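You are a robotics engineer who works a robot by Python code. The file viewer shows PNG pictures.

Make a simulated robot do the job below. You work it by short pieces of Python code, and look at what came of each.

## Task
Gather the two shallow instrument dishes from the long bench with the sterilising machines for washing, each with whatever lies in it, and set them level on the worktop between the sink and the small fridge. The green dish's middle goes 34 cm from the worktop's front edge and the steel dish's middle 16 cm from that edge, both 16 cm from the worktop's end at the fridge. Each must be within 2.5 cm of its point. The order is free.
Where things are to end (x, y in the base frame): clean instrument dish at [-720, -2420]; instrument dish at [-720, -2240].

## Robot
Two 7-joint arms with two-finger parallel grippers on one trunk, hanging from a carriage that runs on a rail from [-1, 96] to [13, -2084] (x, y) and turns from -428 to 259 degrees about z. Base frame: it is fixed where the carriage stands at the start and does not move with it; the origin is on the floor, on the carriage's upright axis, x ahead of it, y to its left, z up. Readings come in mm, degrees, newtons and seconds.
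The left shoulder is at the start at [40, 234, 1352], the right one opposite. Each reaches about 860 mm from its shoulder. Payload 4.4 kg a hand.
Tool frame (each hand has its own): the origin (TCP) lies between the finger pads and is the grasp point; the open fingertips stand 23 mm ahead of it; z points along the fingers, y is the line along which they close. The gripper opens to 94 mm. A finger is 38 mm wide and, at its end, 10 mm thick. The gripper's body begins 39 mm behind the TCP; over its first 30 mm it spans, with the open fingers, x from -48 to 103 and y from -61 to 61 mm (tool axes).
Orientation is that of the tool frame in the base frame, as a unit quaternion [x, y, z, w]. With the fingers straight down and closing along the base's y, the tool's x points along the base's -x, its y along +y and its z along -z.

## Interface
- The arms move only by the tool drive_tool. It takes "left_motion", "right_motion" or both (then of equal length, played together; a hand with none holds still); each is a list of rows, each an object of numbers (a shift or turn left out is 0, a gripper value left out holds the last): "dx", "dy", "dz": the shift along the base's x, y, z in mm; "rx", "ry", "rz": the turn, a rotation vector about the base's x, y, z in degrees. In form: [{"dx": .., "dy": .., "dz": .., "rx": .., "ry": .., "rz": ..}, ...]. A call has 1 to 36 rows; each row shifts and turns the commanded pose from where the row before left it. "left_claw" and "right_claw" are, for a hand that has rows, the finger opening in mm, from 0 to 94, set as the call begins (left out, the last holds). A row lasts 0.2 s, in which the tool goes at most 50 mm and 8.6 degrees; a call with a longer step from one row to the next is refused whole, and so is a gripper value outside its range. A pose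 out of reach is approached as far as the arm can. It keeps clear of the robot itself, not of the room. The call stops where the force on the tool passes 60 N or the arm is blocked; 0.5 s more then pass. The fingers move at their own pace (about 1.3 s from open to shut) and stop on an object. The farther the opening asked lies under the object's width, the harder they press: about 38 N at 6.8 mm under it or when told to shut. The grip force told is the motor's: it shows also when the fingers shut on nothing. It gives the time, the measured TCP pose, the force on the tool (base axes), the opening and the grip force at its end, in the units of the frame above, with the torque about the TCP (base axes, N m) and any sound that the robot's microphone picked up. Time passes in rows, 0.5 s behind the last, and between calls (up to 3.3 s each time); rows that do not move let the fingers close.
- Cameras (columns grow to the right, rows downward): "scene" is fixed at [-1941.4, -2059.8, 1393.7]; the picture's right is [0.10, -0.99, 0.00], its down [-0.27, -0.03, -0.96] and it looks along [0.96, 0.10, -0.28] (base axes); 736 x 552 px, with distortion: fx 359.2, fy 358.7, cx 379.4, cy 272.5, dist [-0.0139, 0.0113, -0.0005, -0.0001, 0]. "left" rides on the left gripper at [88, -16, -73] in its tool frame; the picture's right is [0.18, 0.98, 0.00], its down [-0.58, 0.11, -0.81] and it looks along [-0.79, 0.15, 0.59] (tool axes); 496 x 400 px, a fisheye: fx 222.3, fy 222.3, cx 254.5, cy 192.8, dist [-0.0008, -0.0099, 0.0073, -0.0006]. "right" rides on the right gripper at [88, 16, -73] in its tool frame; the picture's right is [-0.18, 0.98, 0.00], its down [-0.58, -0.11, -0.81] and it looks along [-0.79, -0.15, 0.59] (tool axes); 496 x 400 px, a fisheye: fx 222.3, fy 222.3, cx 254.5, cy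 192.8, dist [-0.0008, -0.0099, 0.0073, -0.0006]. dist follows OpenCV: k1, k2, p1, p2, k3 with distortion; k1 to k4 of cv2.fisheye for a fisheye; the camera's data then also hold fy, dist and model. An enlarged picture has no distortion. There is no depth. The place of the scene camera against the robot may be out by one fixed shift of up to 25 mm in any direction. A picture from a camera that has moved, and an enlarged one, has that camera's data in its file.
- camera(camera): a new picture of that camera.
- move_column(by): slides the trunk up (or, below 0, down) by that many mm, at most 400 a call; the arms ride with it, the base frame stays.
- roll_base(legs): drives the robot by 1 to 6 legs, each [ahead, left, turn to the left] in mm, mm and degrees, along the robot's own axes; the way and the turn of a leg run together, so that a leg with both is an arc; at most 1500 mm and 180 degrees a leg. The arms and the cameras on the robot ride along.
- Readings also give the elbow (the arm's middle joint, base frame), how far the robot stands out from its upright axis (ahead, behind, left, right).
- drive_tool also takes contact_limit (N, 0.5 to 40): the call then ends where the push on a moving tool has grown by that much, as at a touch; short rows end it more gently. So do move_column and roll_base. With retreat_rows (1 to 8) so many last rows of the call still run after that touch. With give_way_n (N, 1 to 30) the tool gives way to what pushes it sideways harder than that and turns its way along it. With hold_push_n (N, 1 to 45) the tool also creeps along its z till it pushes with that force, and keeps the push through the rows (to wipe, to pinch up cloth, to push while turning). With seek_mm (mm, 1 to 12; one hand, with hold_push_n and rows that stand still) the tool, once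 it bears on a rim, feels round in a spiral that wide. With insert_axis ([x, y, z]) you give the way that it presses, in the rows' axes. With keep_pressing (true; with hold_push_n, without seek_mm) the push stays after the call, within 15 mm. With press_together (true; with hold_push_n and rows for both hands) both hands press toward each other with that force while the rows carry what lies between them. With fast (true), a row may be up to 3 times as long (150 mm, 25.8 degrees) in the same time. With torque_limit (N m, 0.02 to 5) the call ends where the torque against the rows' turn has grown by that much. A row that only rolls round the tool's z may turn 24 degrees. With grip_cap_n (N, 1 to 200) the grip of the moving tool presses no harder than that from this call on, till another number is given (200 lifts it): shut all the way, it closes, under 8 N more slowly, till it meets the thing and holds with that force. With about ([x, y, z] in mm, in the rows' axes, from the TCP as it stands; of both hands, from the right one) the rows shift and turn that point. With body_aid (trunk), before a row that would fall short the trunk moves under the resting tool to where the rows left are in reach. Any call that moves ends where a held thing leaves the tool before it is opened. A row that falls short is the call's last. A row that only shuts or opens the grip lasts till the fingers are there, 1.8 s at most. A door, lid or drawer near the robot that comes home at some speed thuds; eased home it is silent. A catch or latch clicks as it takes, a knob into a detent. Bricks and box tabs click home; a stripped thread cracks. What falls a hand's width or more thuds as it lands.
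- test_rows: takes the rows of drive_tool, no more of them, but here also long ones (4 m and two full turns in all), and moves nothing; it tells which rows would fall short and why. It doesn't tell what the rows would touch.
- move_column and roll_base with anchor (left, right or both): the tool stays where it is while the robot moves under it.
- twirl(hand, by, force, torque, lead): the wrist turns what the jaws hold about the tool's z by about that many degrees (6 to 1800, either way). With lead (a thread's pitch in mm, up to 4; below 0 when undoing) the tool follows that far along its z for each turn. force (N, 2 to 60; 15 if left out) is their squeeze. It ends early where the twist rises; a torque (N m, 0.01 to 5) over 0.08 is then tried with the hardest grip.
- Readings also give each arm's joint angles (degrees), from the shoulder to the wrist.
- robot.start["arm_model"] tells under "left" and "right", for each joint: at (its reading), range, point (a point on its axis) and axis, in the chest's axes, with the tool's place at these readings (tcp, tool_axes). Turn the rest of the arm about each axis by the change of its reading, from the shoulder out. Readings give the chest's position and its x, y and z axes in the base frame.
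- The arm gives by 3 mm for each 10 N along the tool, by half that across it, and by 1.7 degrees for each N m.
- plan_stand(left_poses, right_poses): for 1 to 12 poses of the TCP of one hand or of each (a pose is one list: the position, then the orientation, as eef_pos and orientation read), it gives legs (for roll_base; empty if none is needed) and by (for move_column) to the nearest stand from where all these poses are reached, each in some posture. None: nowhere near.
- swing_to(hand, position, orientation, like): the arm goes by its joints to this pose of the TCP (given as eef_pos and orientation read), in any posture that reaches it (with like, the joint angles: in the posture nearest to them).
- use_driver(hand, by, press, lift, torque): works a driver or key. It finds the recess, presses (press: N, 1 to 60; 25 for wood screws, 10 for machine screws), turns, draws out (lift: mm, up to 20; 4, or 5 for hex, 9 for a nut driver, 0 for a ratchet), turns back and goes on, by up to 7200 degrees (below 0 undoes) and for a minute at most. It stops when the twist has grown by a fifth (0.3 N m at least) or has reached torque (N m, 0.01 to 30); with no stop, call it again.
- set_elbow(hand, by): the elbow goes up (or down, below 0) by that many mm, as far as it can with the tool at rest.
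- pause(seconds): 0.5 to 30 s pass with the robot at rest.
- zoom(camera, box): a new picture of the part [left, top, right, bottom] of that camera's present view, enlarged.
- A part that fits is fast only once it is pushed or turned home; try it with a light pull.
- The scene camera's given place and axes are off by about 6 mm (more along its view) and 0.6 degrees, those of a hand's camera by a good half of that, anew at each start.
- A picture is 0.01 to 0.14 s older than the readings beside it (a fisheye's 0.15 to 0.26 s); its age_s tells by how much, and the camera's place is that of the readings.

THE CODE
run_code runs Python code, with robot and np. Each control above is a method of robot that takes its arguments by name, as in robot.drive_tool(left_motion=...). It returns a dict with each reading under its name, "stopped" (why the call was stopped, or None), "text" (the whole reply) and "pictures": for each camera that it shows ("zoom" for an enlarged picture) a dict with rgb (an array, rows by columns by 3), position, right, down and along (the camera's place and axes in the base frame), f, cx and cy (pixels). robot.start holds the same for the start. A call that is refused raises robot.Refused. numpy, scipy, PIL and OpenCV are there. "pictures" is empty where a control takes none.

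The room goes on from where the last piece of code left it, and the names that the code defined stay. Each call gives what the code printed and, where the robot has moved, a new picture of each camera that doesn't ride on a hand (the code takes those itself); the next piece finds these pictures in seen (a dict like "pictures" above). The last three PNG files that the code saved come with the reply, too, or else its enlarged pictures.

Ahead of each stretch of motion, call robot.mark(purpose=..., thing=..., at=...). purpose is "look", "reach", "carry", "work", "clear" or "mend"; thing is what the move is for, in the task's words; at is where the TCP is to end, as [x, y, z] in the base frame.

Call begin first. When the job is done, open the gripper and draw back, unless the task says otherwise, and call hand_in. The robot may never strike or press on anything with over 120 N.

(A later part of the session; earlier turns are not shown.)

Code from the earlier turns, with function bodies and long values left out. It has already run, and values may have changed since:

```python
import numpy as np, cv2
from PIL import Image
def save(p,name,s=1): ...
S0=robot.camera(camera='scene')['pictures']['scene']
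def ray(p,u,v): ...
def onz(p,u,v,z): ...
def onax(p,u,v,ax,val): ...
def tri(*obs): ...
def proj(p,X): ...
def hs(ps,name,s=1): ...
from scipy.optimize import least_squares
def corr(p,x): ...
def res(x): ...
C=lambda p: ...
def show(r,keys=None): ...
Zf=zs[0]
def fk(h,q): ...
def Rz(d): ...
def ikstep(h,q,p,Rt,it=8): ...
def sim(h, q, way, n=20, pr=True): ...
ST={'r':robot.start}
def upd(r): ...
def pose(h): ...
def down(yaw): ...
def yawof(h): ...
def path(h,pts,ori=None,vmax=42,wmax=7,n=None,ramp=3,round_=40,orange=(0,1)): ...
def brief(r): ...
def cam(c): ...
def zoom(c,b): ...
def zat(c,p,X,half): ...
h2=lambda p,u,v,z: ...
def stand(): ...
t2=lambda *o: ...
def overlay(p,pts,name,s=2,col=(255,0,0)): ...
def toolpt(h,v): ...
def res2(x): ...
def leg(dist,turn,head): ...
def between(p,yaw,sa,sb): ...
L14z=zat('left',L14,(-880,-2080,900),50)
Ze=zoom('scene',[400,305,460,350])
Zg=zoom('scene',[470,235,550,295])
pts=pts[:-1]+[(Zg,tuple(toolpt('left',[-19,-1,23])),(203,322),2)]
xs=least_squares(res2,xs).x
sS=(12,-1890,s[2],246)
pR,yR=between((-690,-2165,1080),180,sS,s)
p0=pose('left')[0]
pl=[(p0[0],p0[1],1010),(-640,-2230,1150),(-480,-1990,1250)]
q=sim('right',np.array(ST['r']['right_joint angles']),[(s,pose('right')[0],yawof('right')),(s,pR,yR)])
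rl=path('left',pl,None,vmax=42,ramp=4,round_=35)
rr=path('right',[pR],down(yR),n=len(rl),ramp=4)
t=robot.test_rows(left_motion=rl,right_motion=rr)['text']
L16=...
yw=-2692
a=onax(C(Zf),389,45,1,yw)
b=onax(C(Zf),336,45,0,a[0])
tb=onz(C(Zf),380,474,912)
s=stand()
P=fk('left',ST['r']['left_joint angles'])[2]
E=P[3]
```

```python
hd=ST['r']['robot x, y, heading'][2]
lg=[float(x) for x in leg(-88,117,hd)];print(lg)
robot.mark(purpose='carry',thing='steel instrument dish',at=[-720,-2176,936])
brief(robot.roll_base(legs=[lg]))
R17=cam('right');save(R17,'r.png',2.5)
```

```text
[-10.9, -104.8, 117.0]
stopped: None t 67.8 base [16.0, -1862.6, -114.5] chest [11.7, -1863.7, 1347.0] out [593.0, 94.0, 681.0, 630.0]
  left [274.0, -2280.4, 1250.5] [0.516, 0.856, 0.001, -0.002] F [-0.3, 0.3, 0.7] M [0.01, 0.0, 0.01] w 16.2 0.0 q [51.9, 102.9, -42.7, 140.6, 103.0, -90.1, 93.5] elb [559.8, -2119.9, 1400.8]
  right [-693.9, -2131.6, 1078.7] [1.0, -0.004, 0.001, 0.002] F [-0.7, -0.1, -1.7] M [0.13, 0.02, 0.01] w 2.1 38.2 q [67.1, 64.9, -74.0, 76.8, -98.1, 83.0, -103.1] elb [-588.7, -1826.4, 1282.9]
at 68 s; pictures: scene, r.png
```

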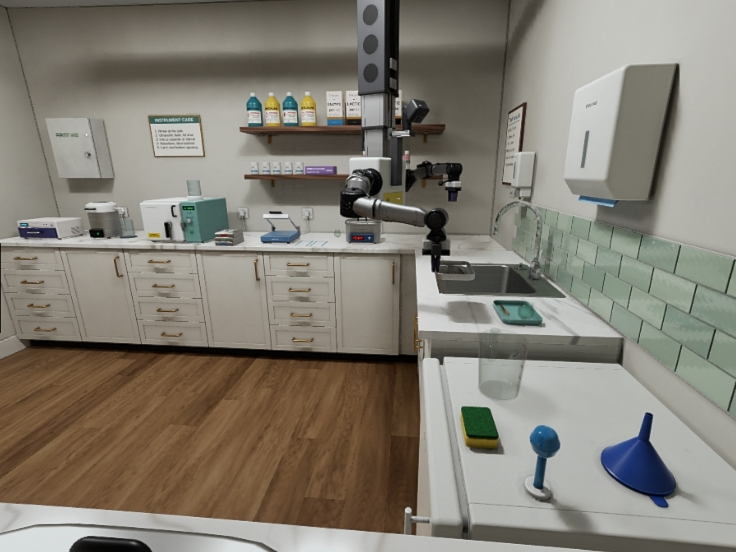

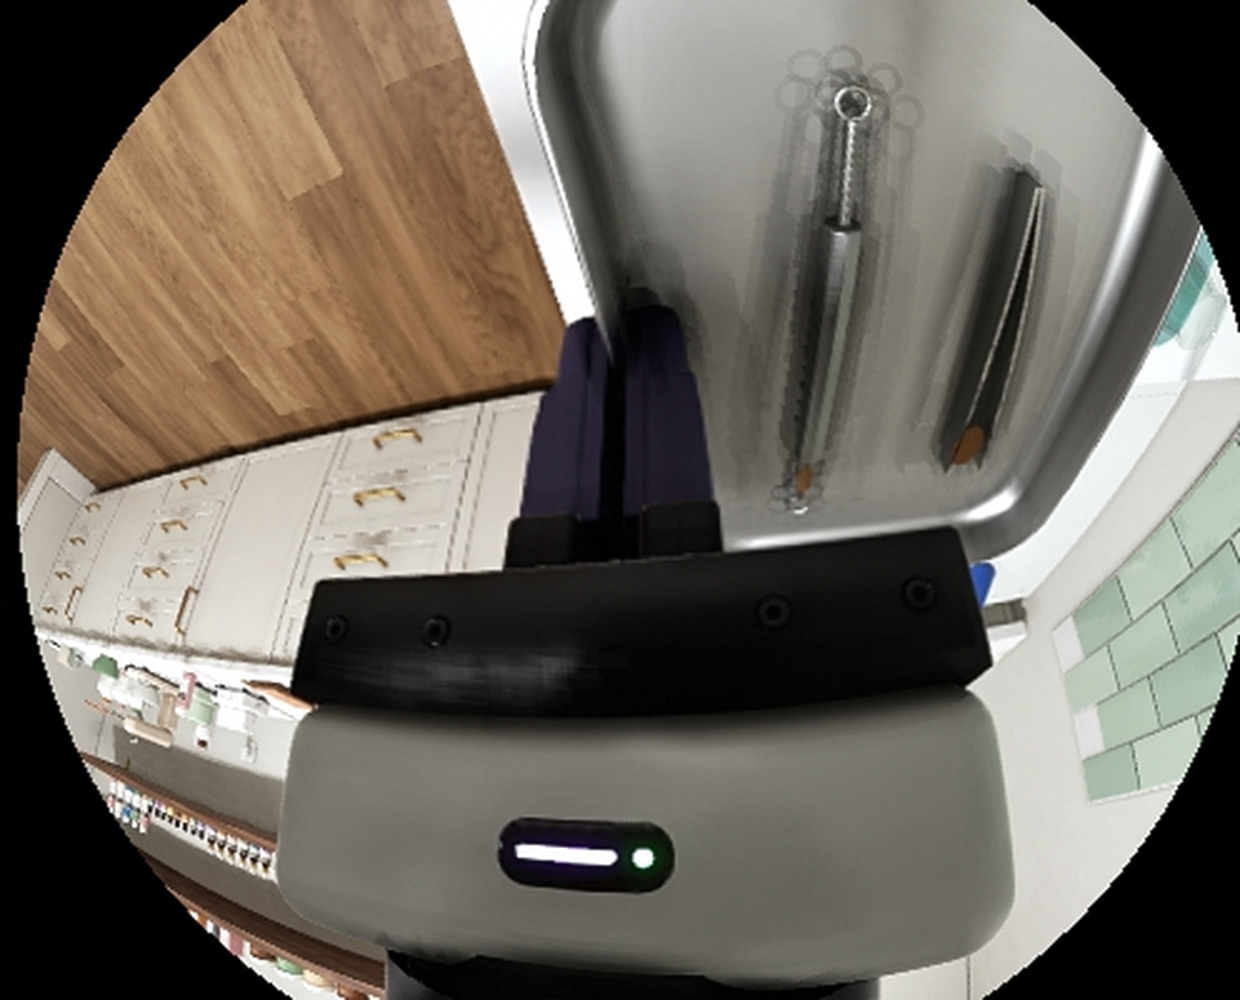

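```python
print('front edge',onz(R17,447/2.5,0,909).round(1),onz(R17,565/2.5,322/2.5,909).round(1))
rr=path('right',[(-717,-2171,1005),(-720,-2175.5,950)],down(180.3),vmax=28,ramp=3,round_=30)
t=robot.test_rows(right_motion=rr+[dict(dz=-18)])['text'];print(len(rr),t)
if t.startswith('every'):
    robot.mark(purpose='carry',thing='steel instrument dish',at=[-720,-2175.5,936])
    r=robot.drive_tool(right_motion=rr);brief(r)
    if r['stopped'] is None:
        rr=path('right',[(-720,-2175.5,933)],None,vmax=3.5,ramp=1)
        brief(robot.drive_tool(right_motion=rr,contact_limit=4))
    Zg4=zoom('scene',[410,265,560,355]);save(Zg4,'z2.png',1.6);R18=cam('right');save(R18,'r.png',2)
```

```text
front edge [ -599.4 -2075.6   909. ] [ -777.1 -2077.1   909. ]
9 every row is in reach
stopped: None t 70.1 base [16.0, -1862.6, -114.5] chest [11.7, -1863.7, 1347.0] out [643.0, 94.0, 682.0, 585.0]
  left [274.0, -2280.3, 1250.5] [0.516, 0.856, 0.002, -0.004] F [-0.4, -0.7, -0.7] M [-0.02, 0.01, 0.03] w 16.2 0.0 q [51.9, 102.9, -42.7, 140.6, 103.0, -90.1, 93.5] elb [560.0, -2123.8, 1405.6]
  right [-719.4, -2175.8, 950.1] [1.0, 0.0, -0.003, 0.001] F [0.7, 0.3, -1.6] M [0.09, 0.0, -0.06] w 2.1 38.0 q [60.7, 47.8, -75.3, 46.8, -99.4, 71.3, -116.5] elb [-552.7, -1918.4, 1220.1]
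  > right joints allow a turn about the tool's z of: [290.0, -50.0]
stopped: stopped in row 6 (right hand): the force on the tool changed by as much as was asked; the commanded pose now lies on the row's line, as far along as the tool got t 71.8 base [16.0, -1862.6, -114.5] chest [11.6, -1863.8, 1347.0] out [643.0, 94.0, 681.0, 585.0]
  left [274.0, -2280.4, 1250.4] [0.516, 0.856, 0.002, -0.004] F [-0.8, 0.3, -0.4] M [-0.01, 0.01, -0.02] w 16.2 0.0 q [51.9, 102.9, -42.7, 140.6, 103.0, -90.1, 93.5] elb [560.0, -2123.8, 1405.6]
  right [-719.1, -2176.2, 937.8] [1.0, 0.0, 0.0, 0.001] F [-0.2, -0.6, -0.2] M [0.07, -0.15, 0.01] w 2.1 38.0 q [59.9, 46.6, -75.2, 44.3, -99.0, 70.2, -118.1] elb [-548.9, -1921.1, 1214.6]
  > right joints allow a turn about the tool's z of: [290.0, -50.0]
  > stopped in row 6 (right hand): the force on the tool changed by as much as was asked; the commanded pose now lies on the row's line, as far along as the tool got
at 72 s; pictures: scene, z2.png, r.png
```

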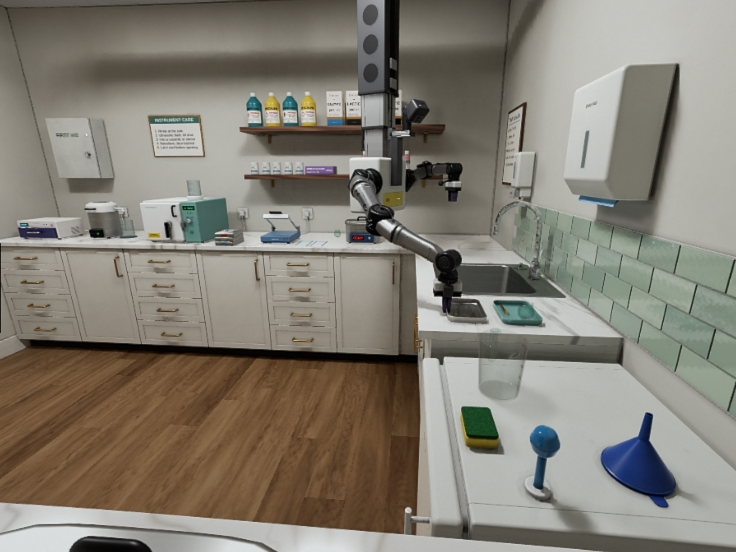

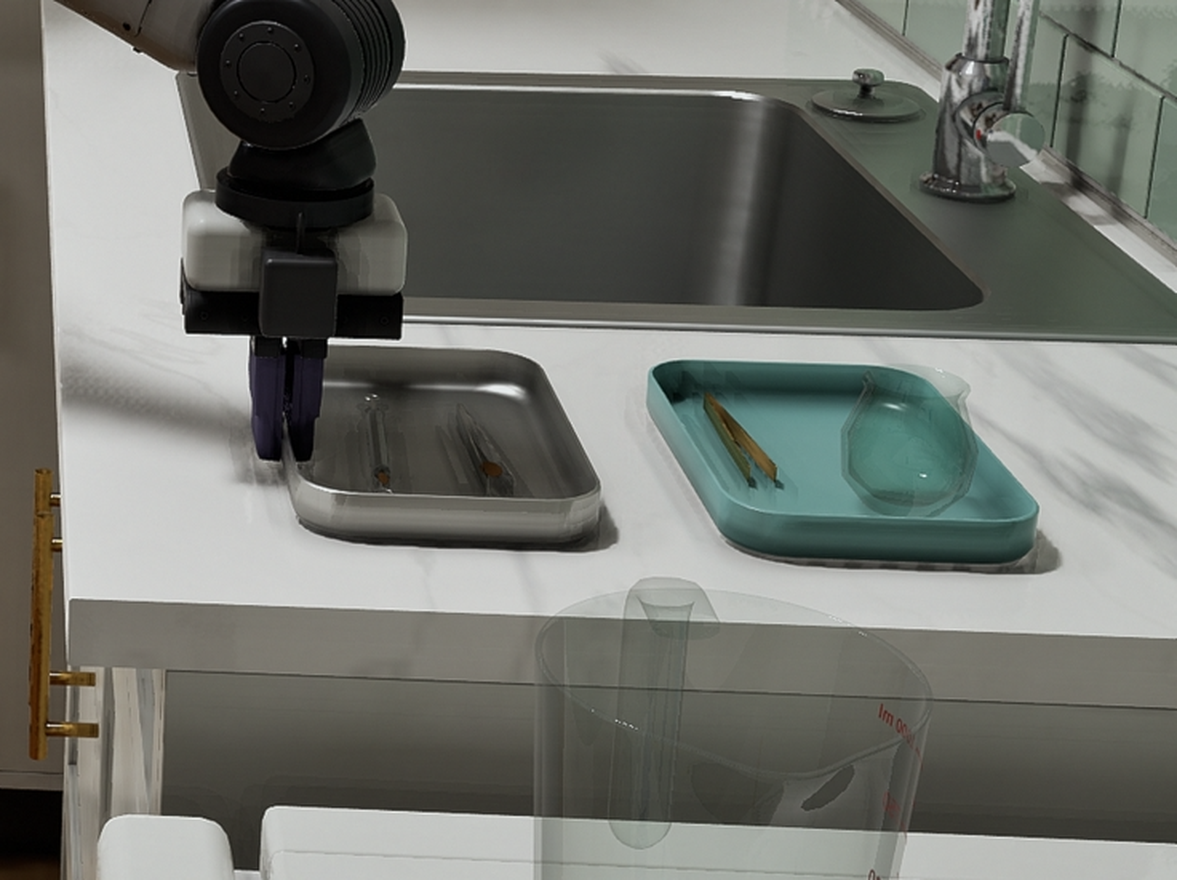

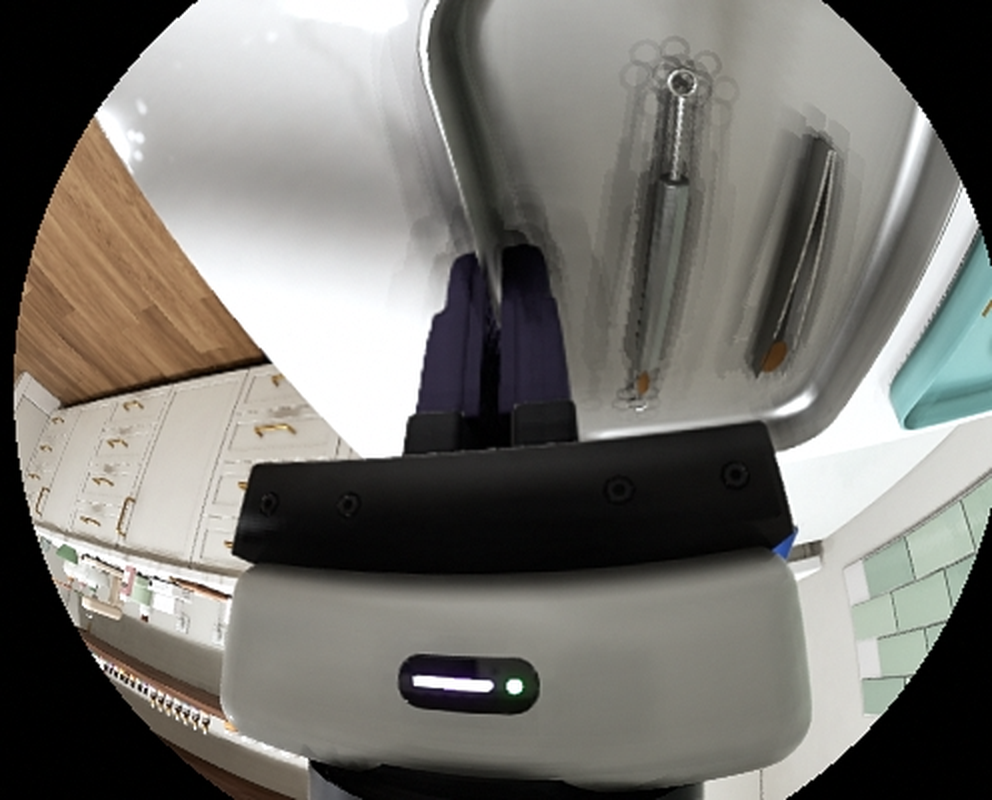

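```python
robot.mark(purpose='clear',thing='steel instrument dish',at=[-590,-2110,1160])
brief(robot.drive_tool(right_motion=[dict(dz=-1.2)],right_claw=20))
p0=pose('right')[0]
rr=path('right',[(p0[0],p0[1],1010),(-590,-2110,1160)],None,vmax=42,ramp=3,round_=35)
t=robot.test_rows(right_motion=rr)['text'];print(len(rr),t)
if t.startswith('every') and ST['r']['right_width']>14:
    brief(robot.drive_tool(right_motion=rr,left_motion=[{} for _ in rr],right_claw=94,left_claw=94))
    Zg5=zoom('scene',[410,265,560,355]);save(Zg5,'z2.png',2);R19=cam('right');save(R19,'r.png',2)
    R19z=zat('right',R19,(-740,-2320,920),80);save(R19z,'rz.png',2)
```

```text
stopped: None t 72.6 base [16.0, -1862.6, -114.5] chest [11.5, -1863.8, 1347.0] out [643.0, 94.0, 681.0, 585.0]
  left [273.9, -2280.4, 1250.4] [0.517, 0.856, 0.002, -0.003] F [-0.1, -0.4, -0.1] M [0.02, 0.01, 0.04] w 16.2 0.0 q [51.9, 102.9, -42.7, 140.6, 103.0, -90.1, 93.5] elb [560.0, -2123.8, 1405.6]
  right [-720.0, -2176.4, 936.6] [1.0, 0.0, 0.0, 0.002] F [-0.9, 0.4, 0.4] M [-0.02, -0.02, -0.01] w 20.1 0.0 q [59.8, 46.4, -75.2, 44.0, -99.0, 70.1, -118.2] elb [-547.4, -1922.1, 1215.4]
  > right joints allow a turn about the tool's z of: [290.0, -50.0]
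10 every row is in reach
stopped: None t 75.0 base [16.0, -1862.6, -114.5] chest [11.6, -1863.8, 1347.0] out [537.0, 94.0, 682.0, 655.0]
  left [274.1, -2280.8, 1250.6] [0.517, 0.856, 0.002, -0.003] F [-0.6, 0.2, 0.4] M [-0.01, -0.02, -0.01] w 93.6 0.1 q [51.8, 102.9, -42.7, 140.5, 103.0, -90.0, 93.4] elb [560.0, -2123.8, 1405.6]
  right [-589.4, -2108.1, 1161.6] [1.0, 0.001, -0.001, 0.0] F [-0.3, 0.5, 0.3] M [-0.04, 0.0, 0.0] w 93.9 0.2 q [70.6, 72.4, -70.1, 104.0, -95.4, 92.6, -84.2] elb [-591.6, -1782.5, 1311.2]
  > left joints allow a turn about the tool's z of: [260.0, -80.0]
  > right joints allow a turn about the tool's z of: [250.0, -80.0]
at 75 s; pictures: scene, z2.png, r.png, rz.png
```

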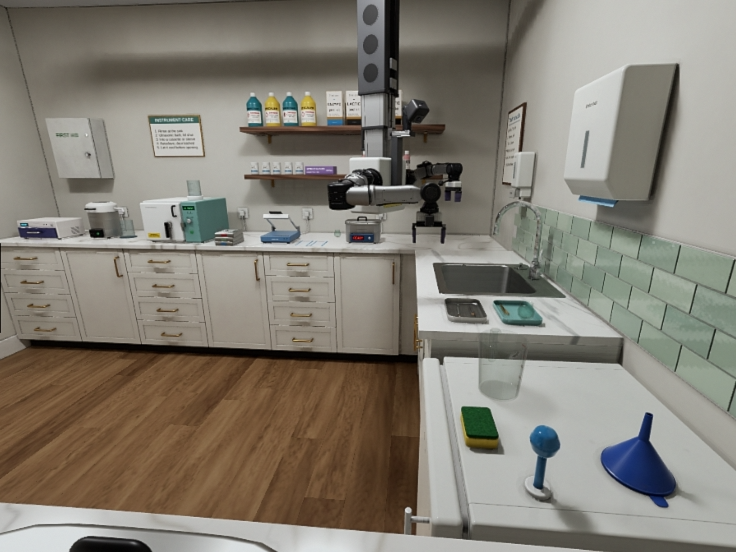

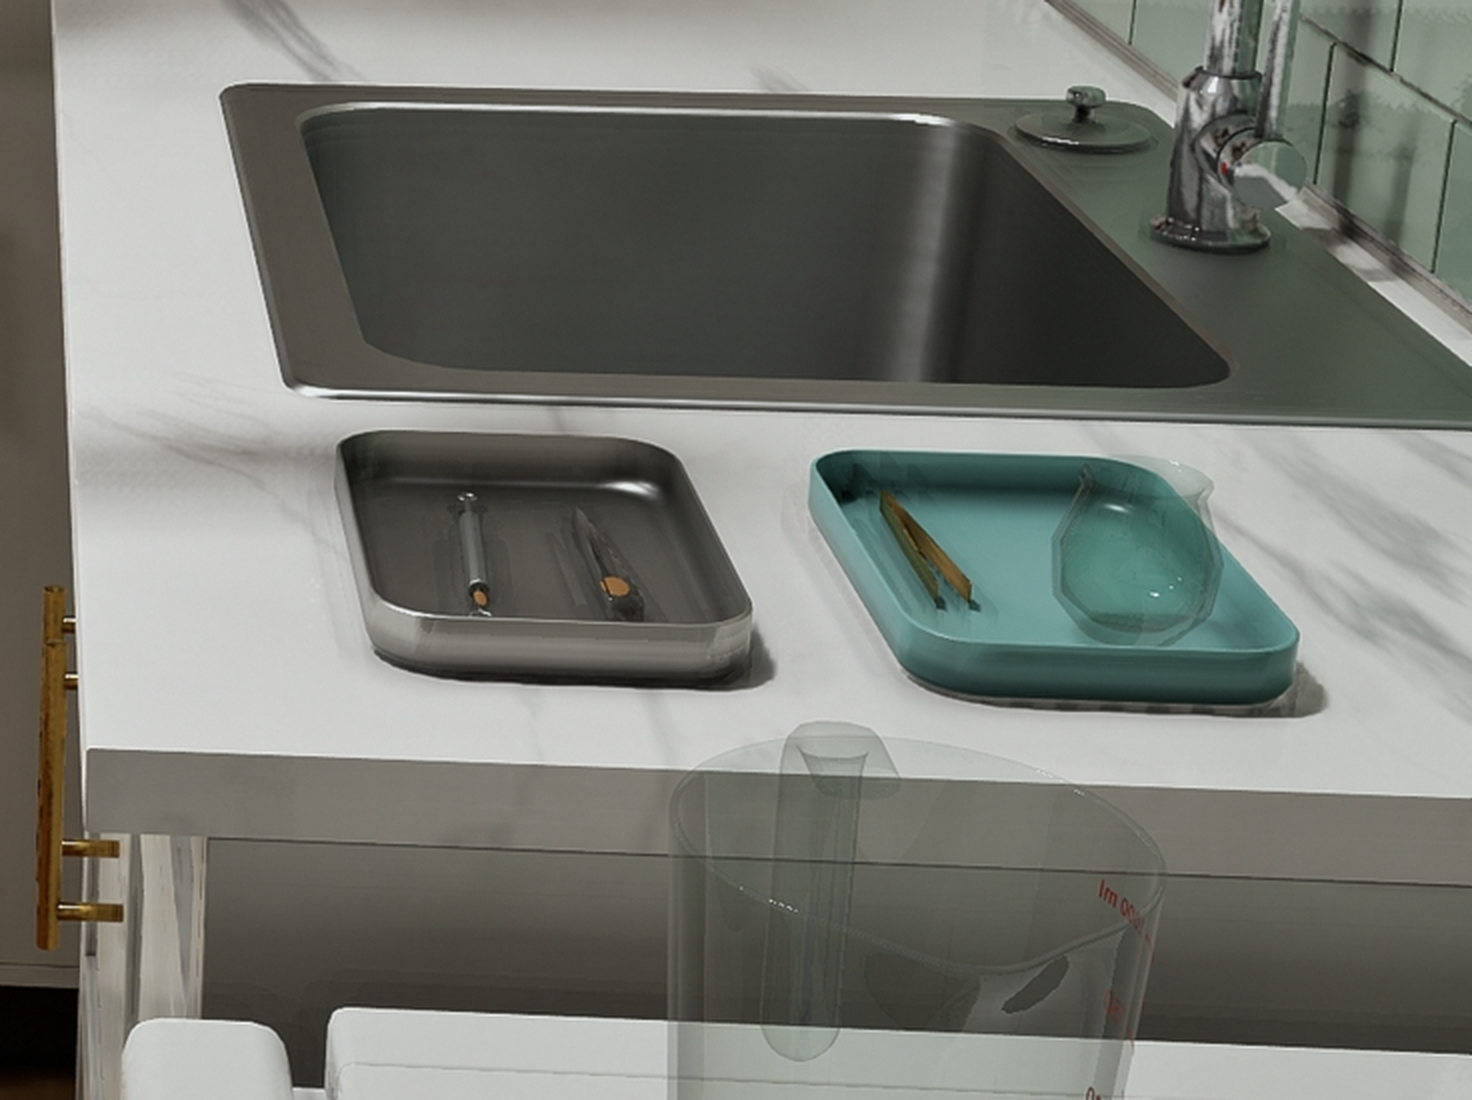

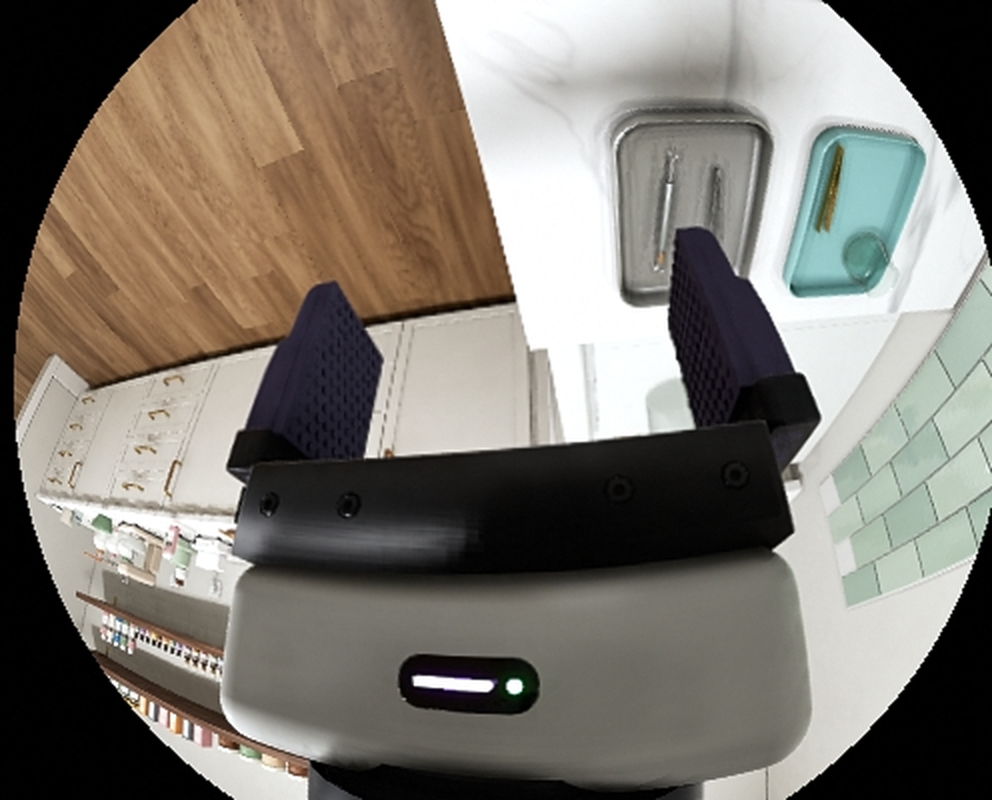

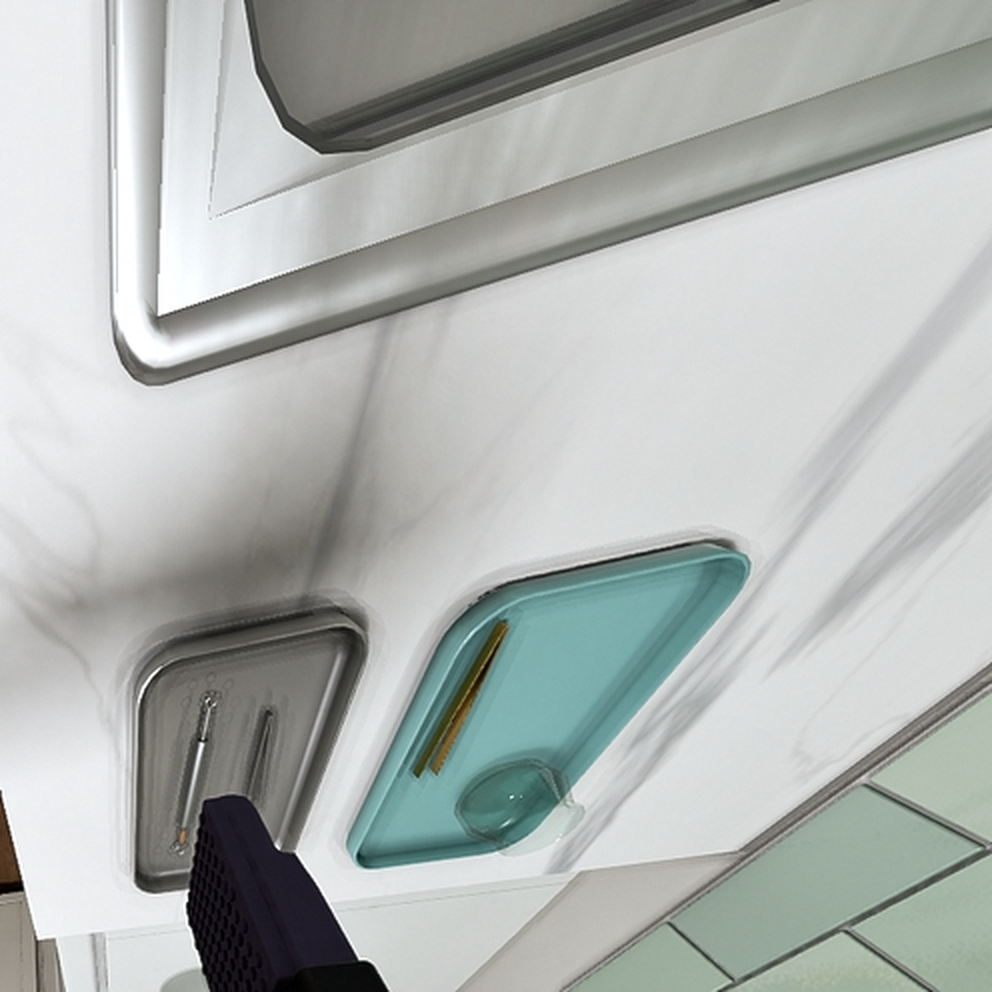

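```python
cor=h2(R19z,38,937,909.5);print('corner',cor)
for n,(nr,fr,a,b) in dict(steel=((250,641),(170,891),(136,770),(335,730)),green=((610,574),(430,861),(405,740),(660,700))).items():
    x=(h2(R19z,*nr,929)[0]+h2(R19z,*fr,929)[0])/2;y=(h2(R19z,*a,929)[1]+h2(R19z,*b,929)[1])/2
    print(n,round(x),round(y),'from end',round(x-cor[0]),'from front',round(cor[1]-y))
S1=cam('scene')
d=np.abs(cv2.GaussianBlur(S1['rgb'],(3,3),0).astype(int)-cv2.GaussianBlur(S0['rgb'],(3,3),0).astype(int)).max(2)
Image.fromarray(np.clip(d*4,0,255).astype(np.uint8)).resize((1472,1104)).save('d.png')
save(zoom('scene',[70,165,250,265]),'z1.png',1.5)
```

```text
corner [ -872.5 -2081.4   909.5]
steel -716 -2241 from end 157 from front 159
green -720 -2424 from end 152 from front 343
at 75 s; pictures: d.png, z1.png
```

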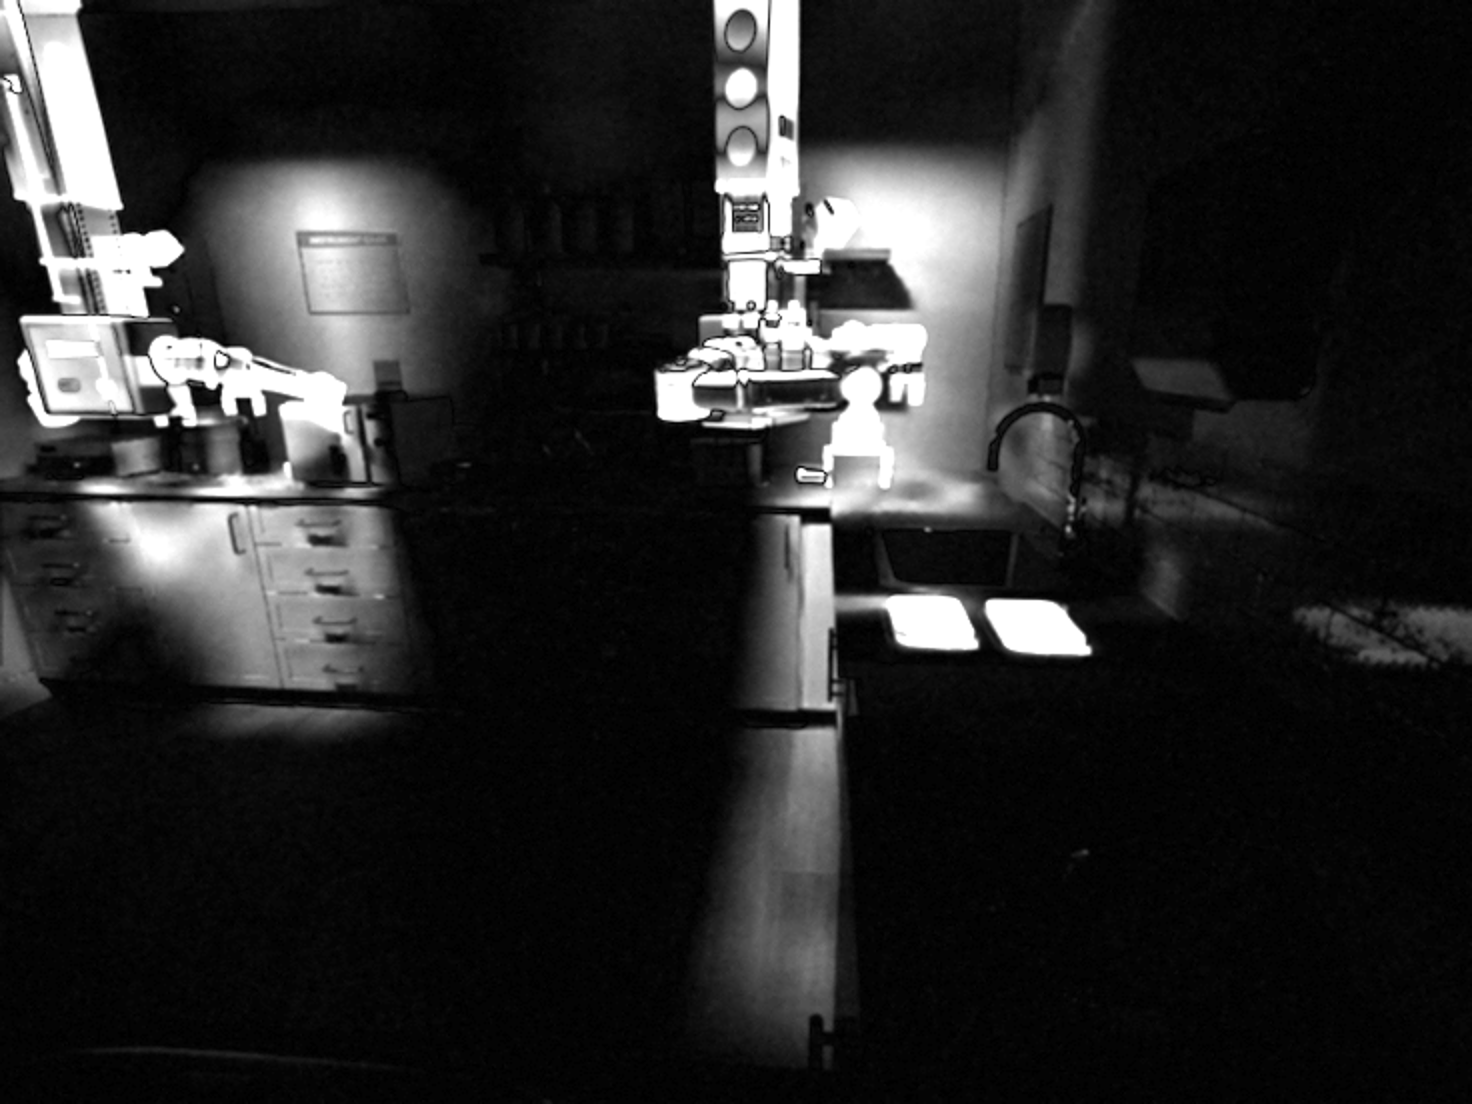

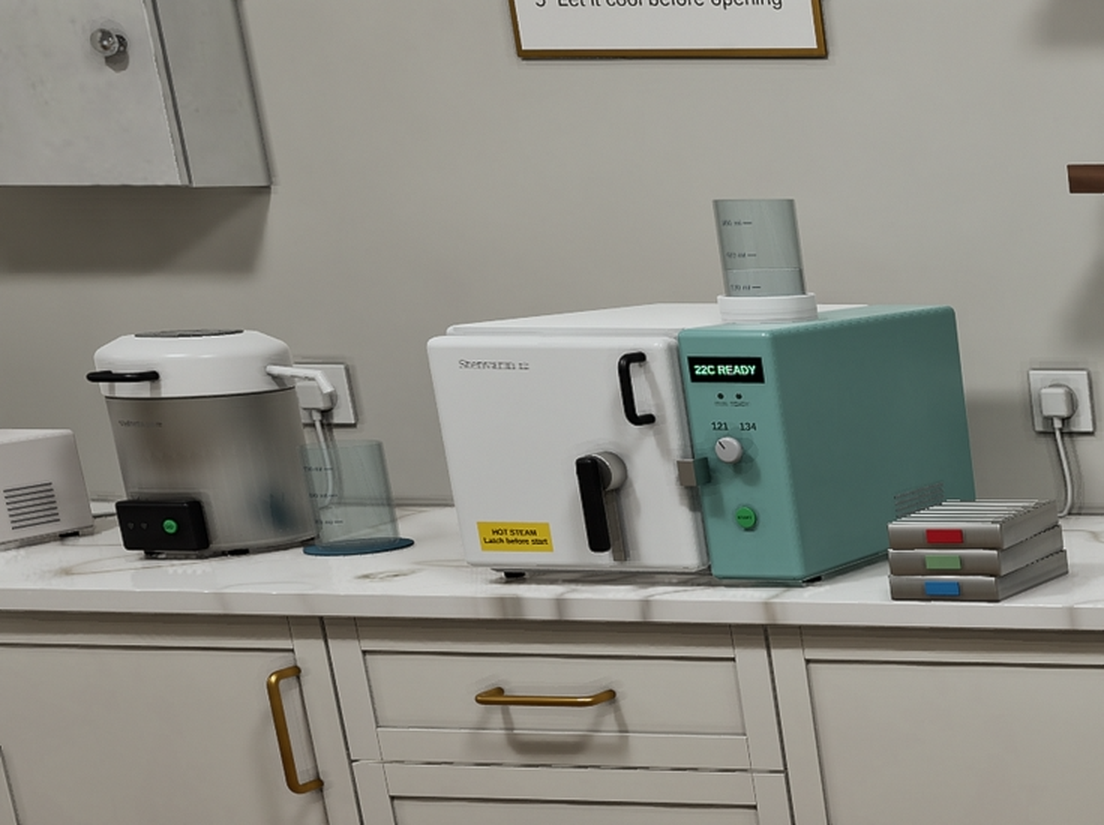

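Request:
hand_in()

```text
Handed in.
```

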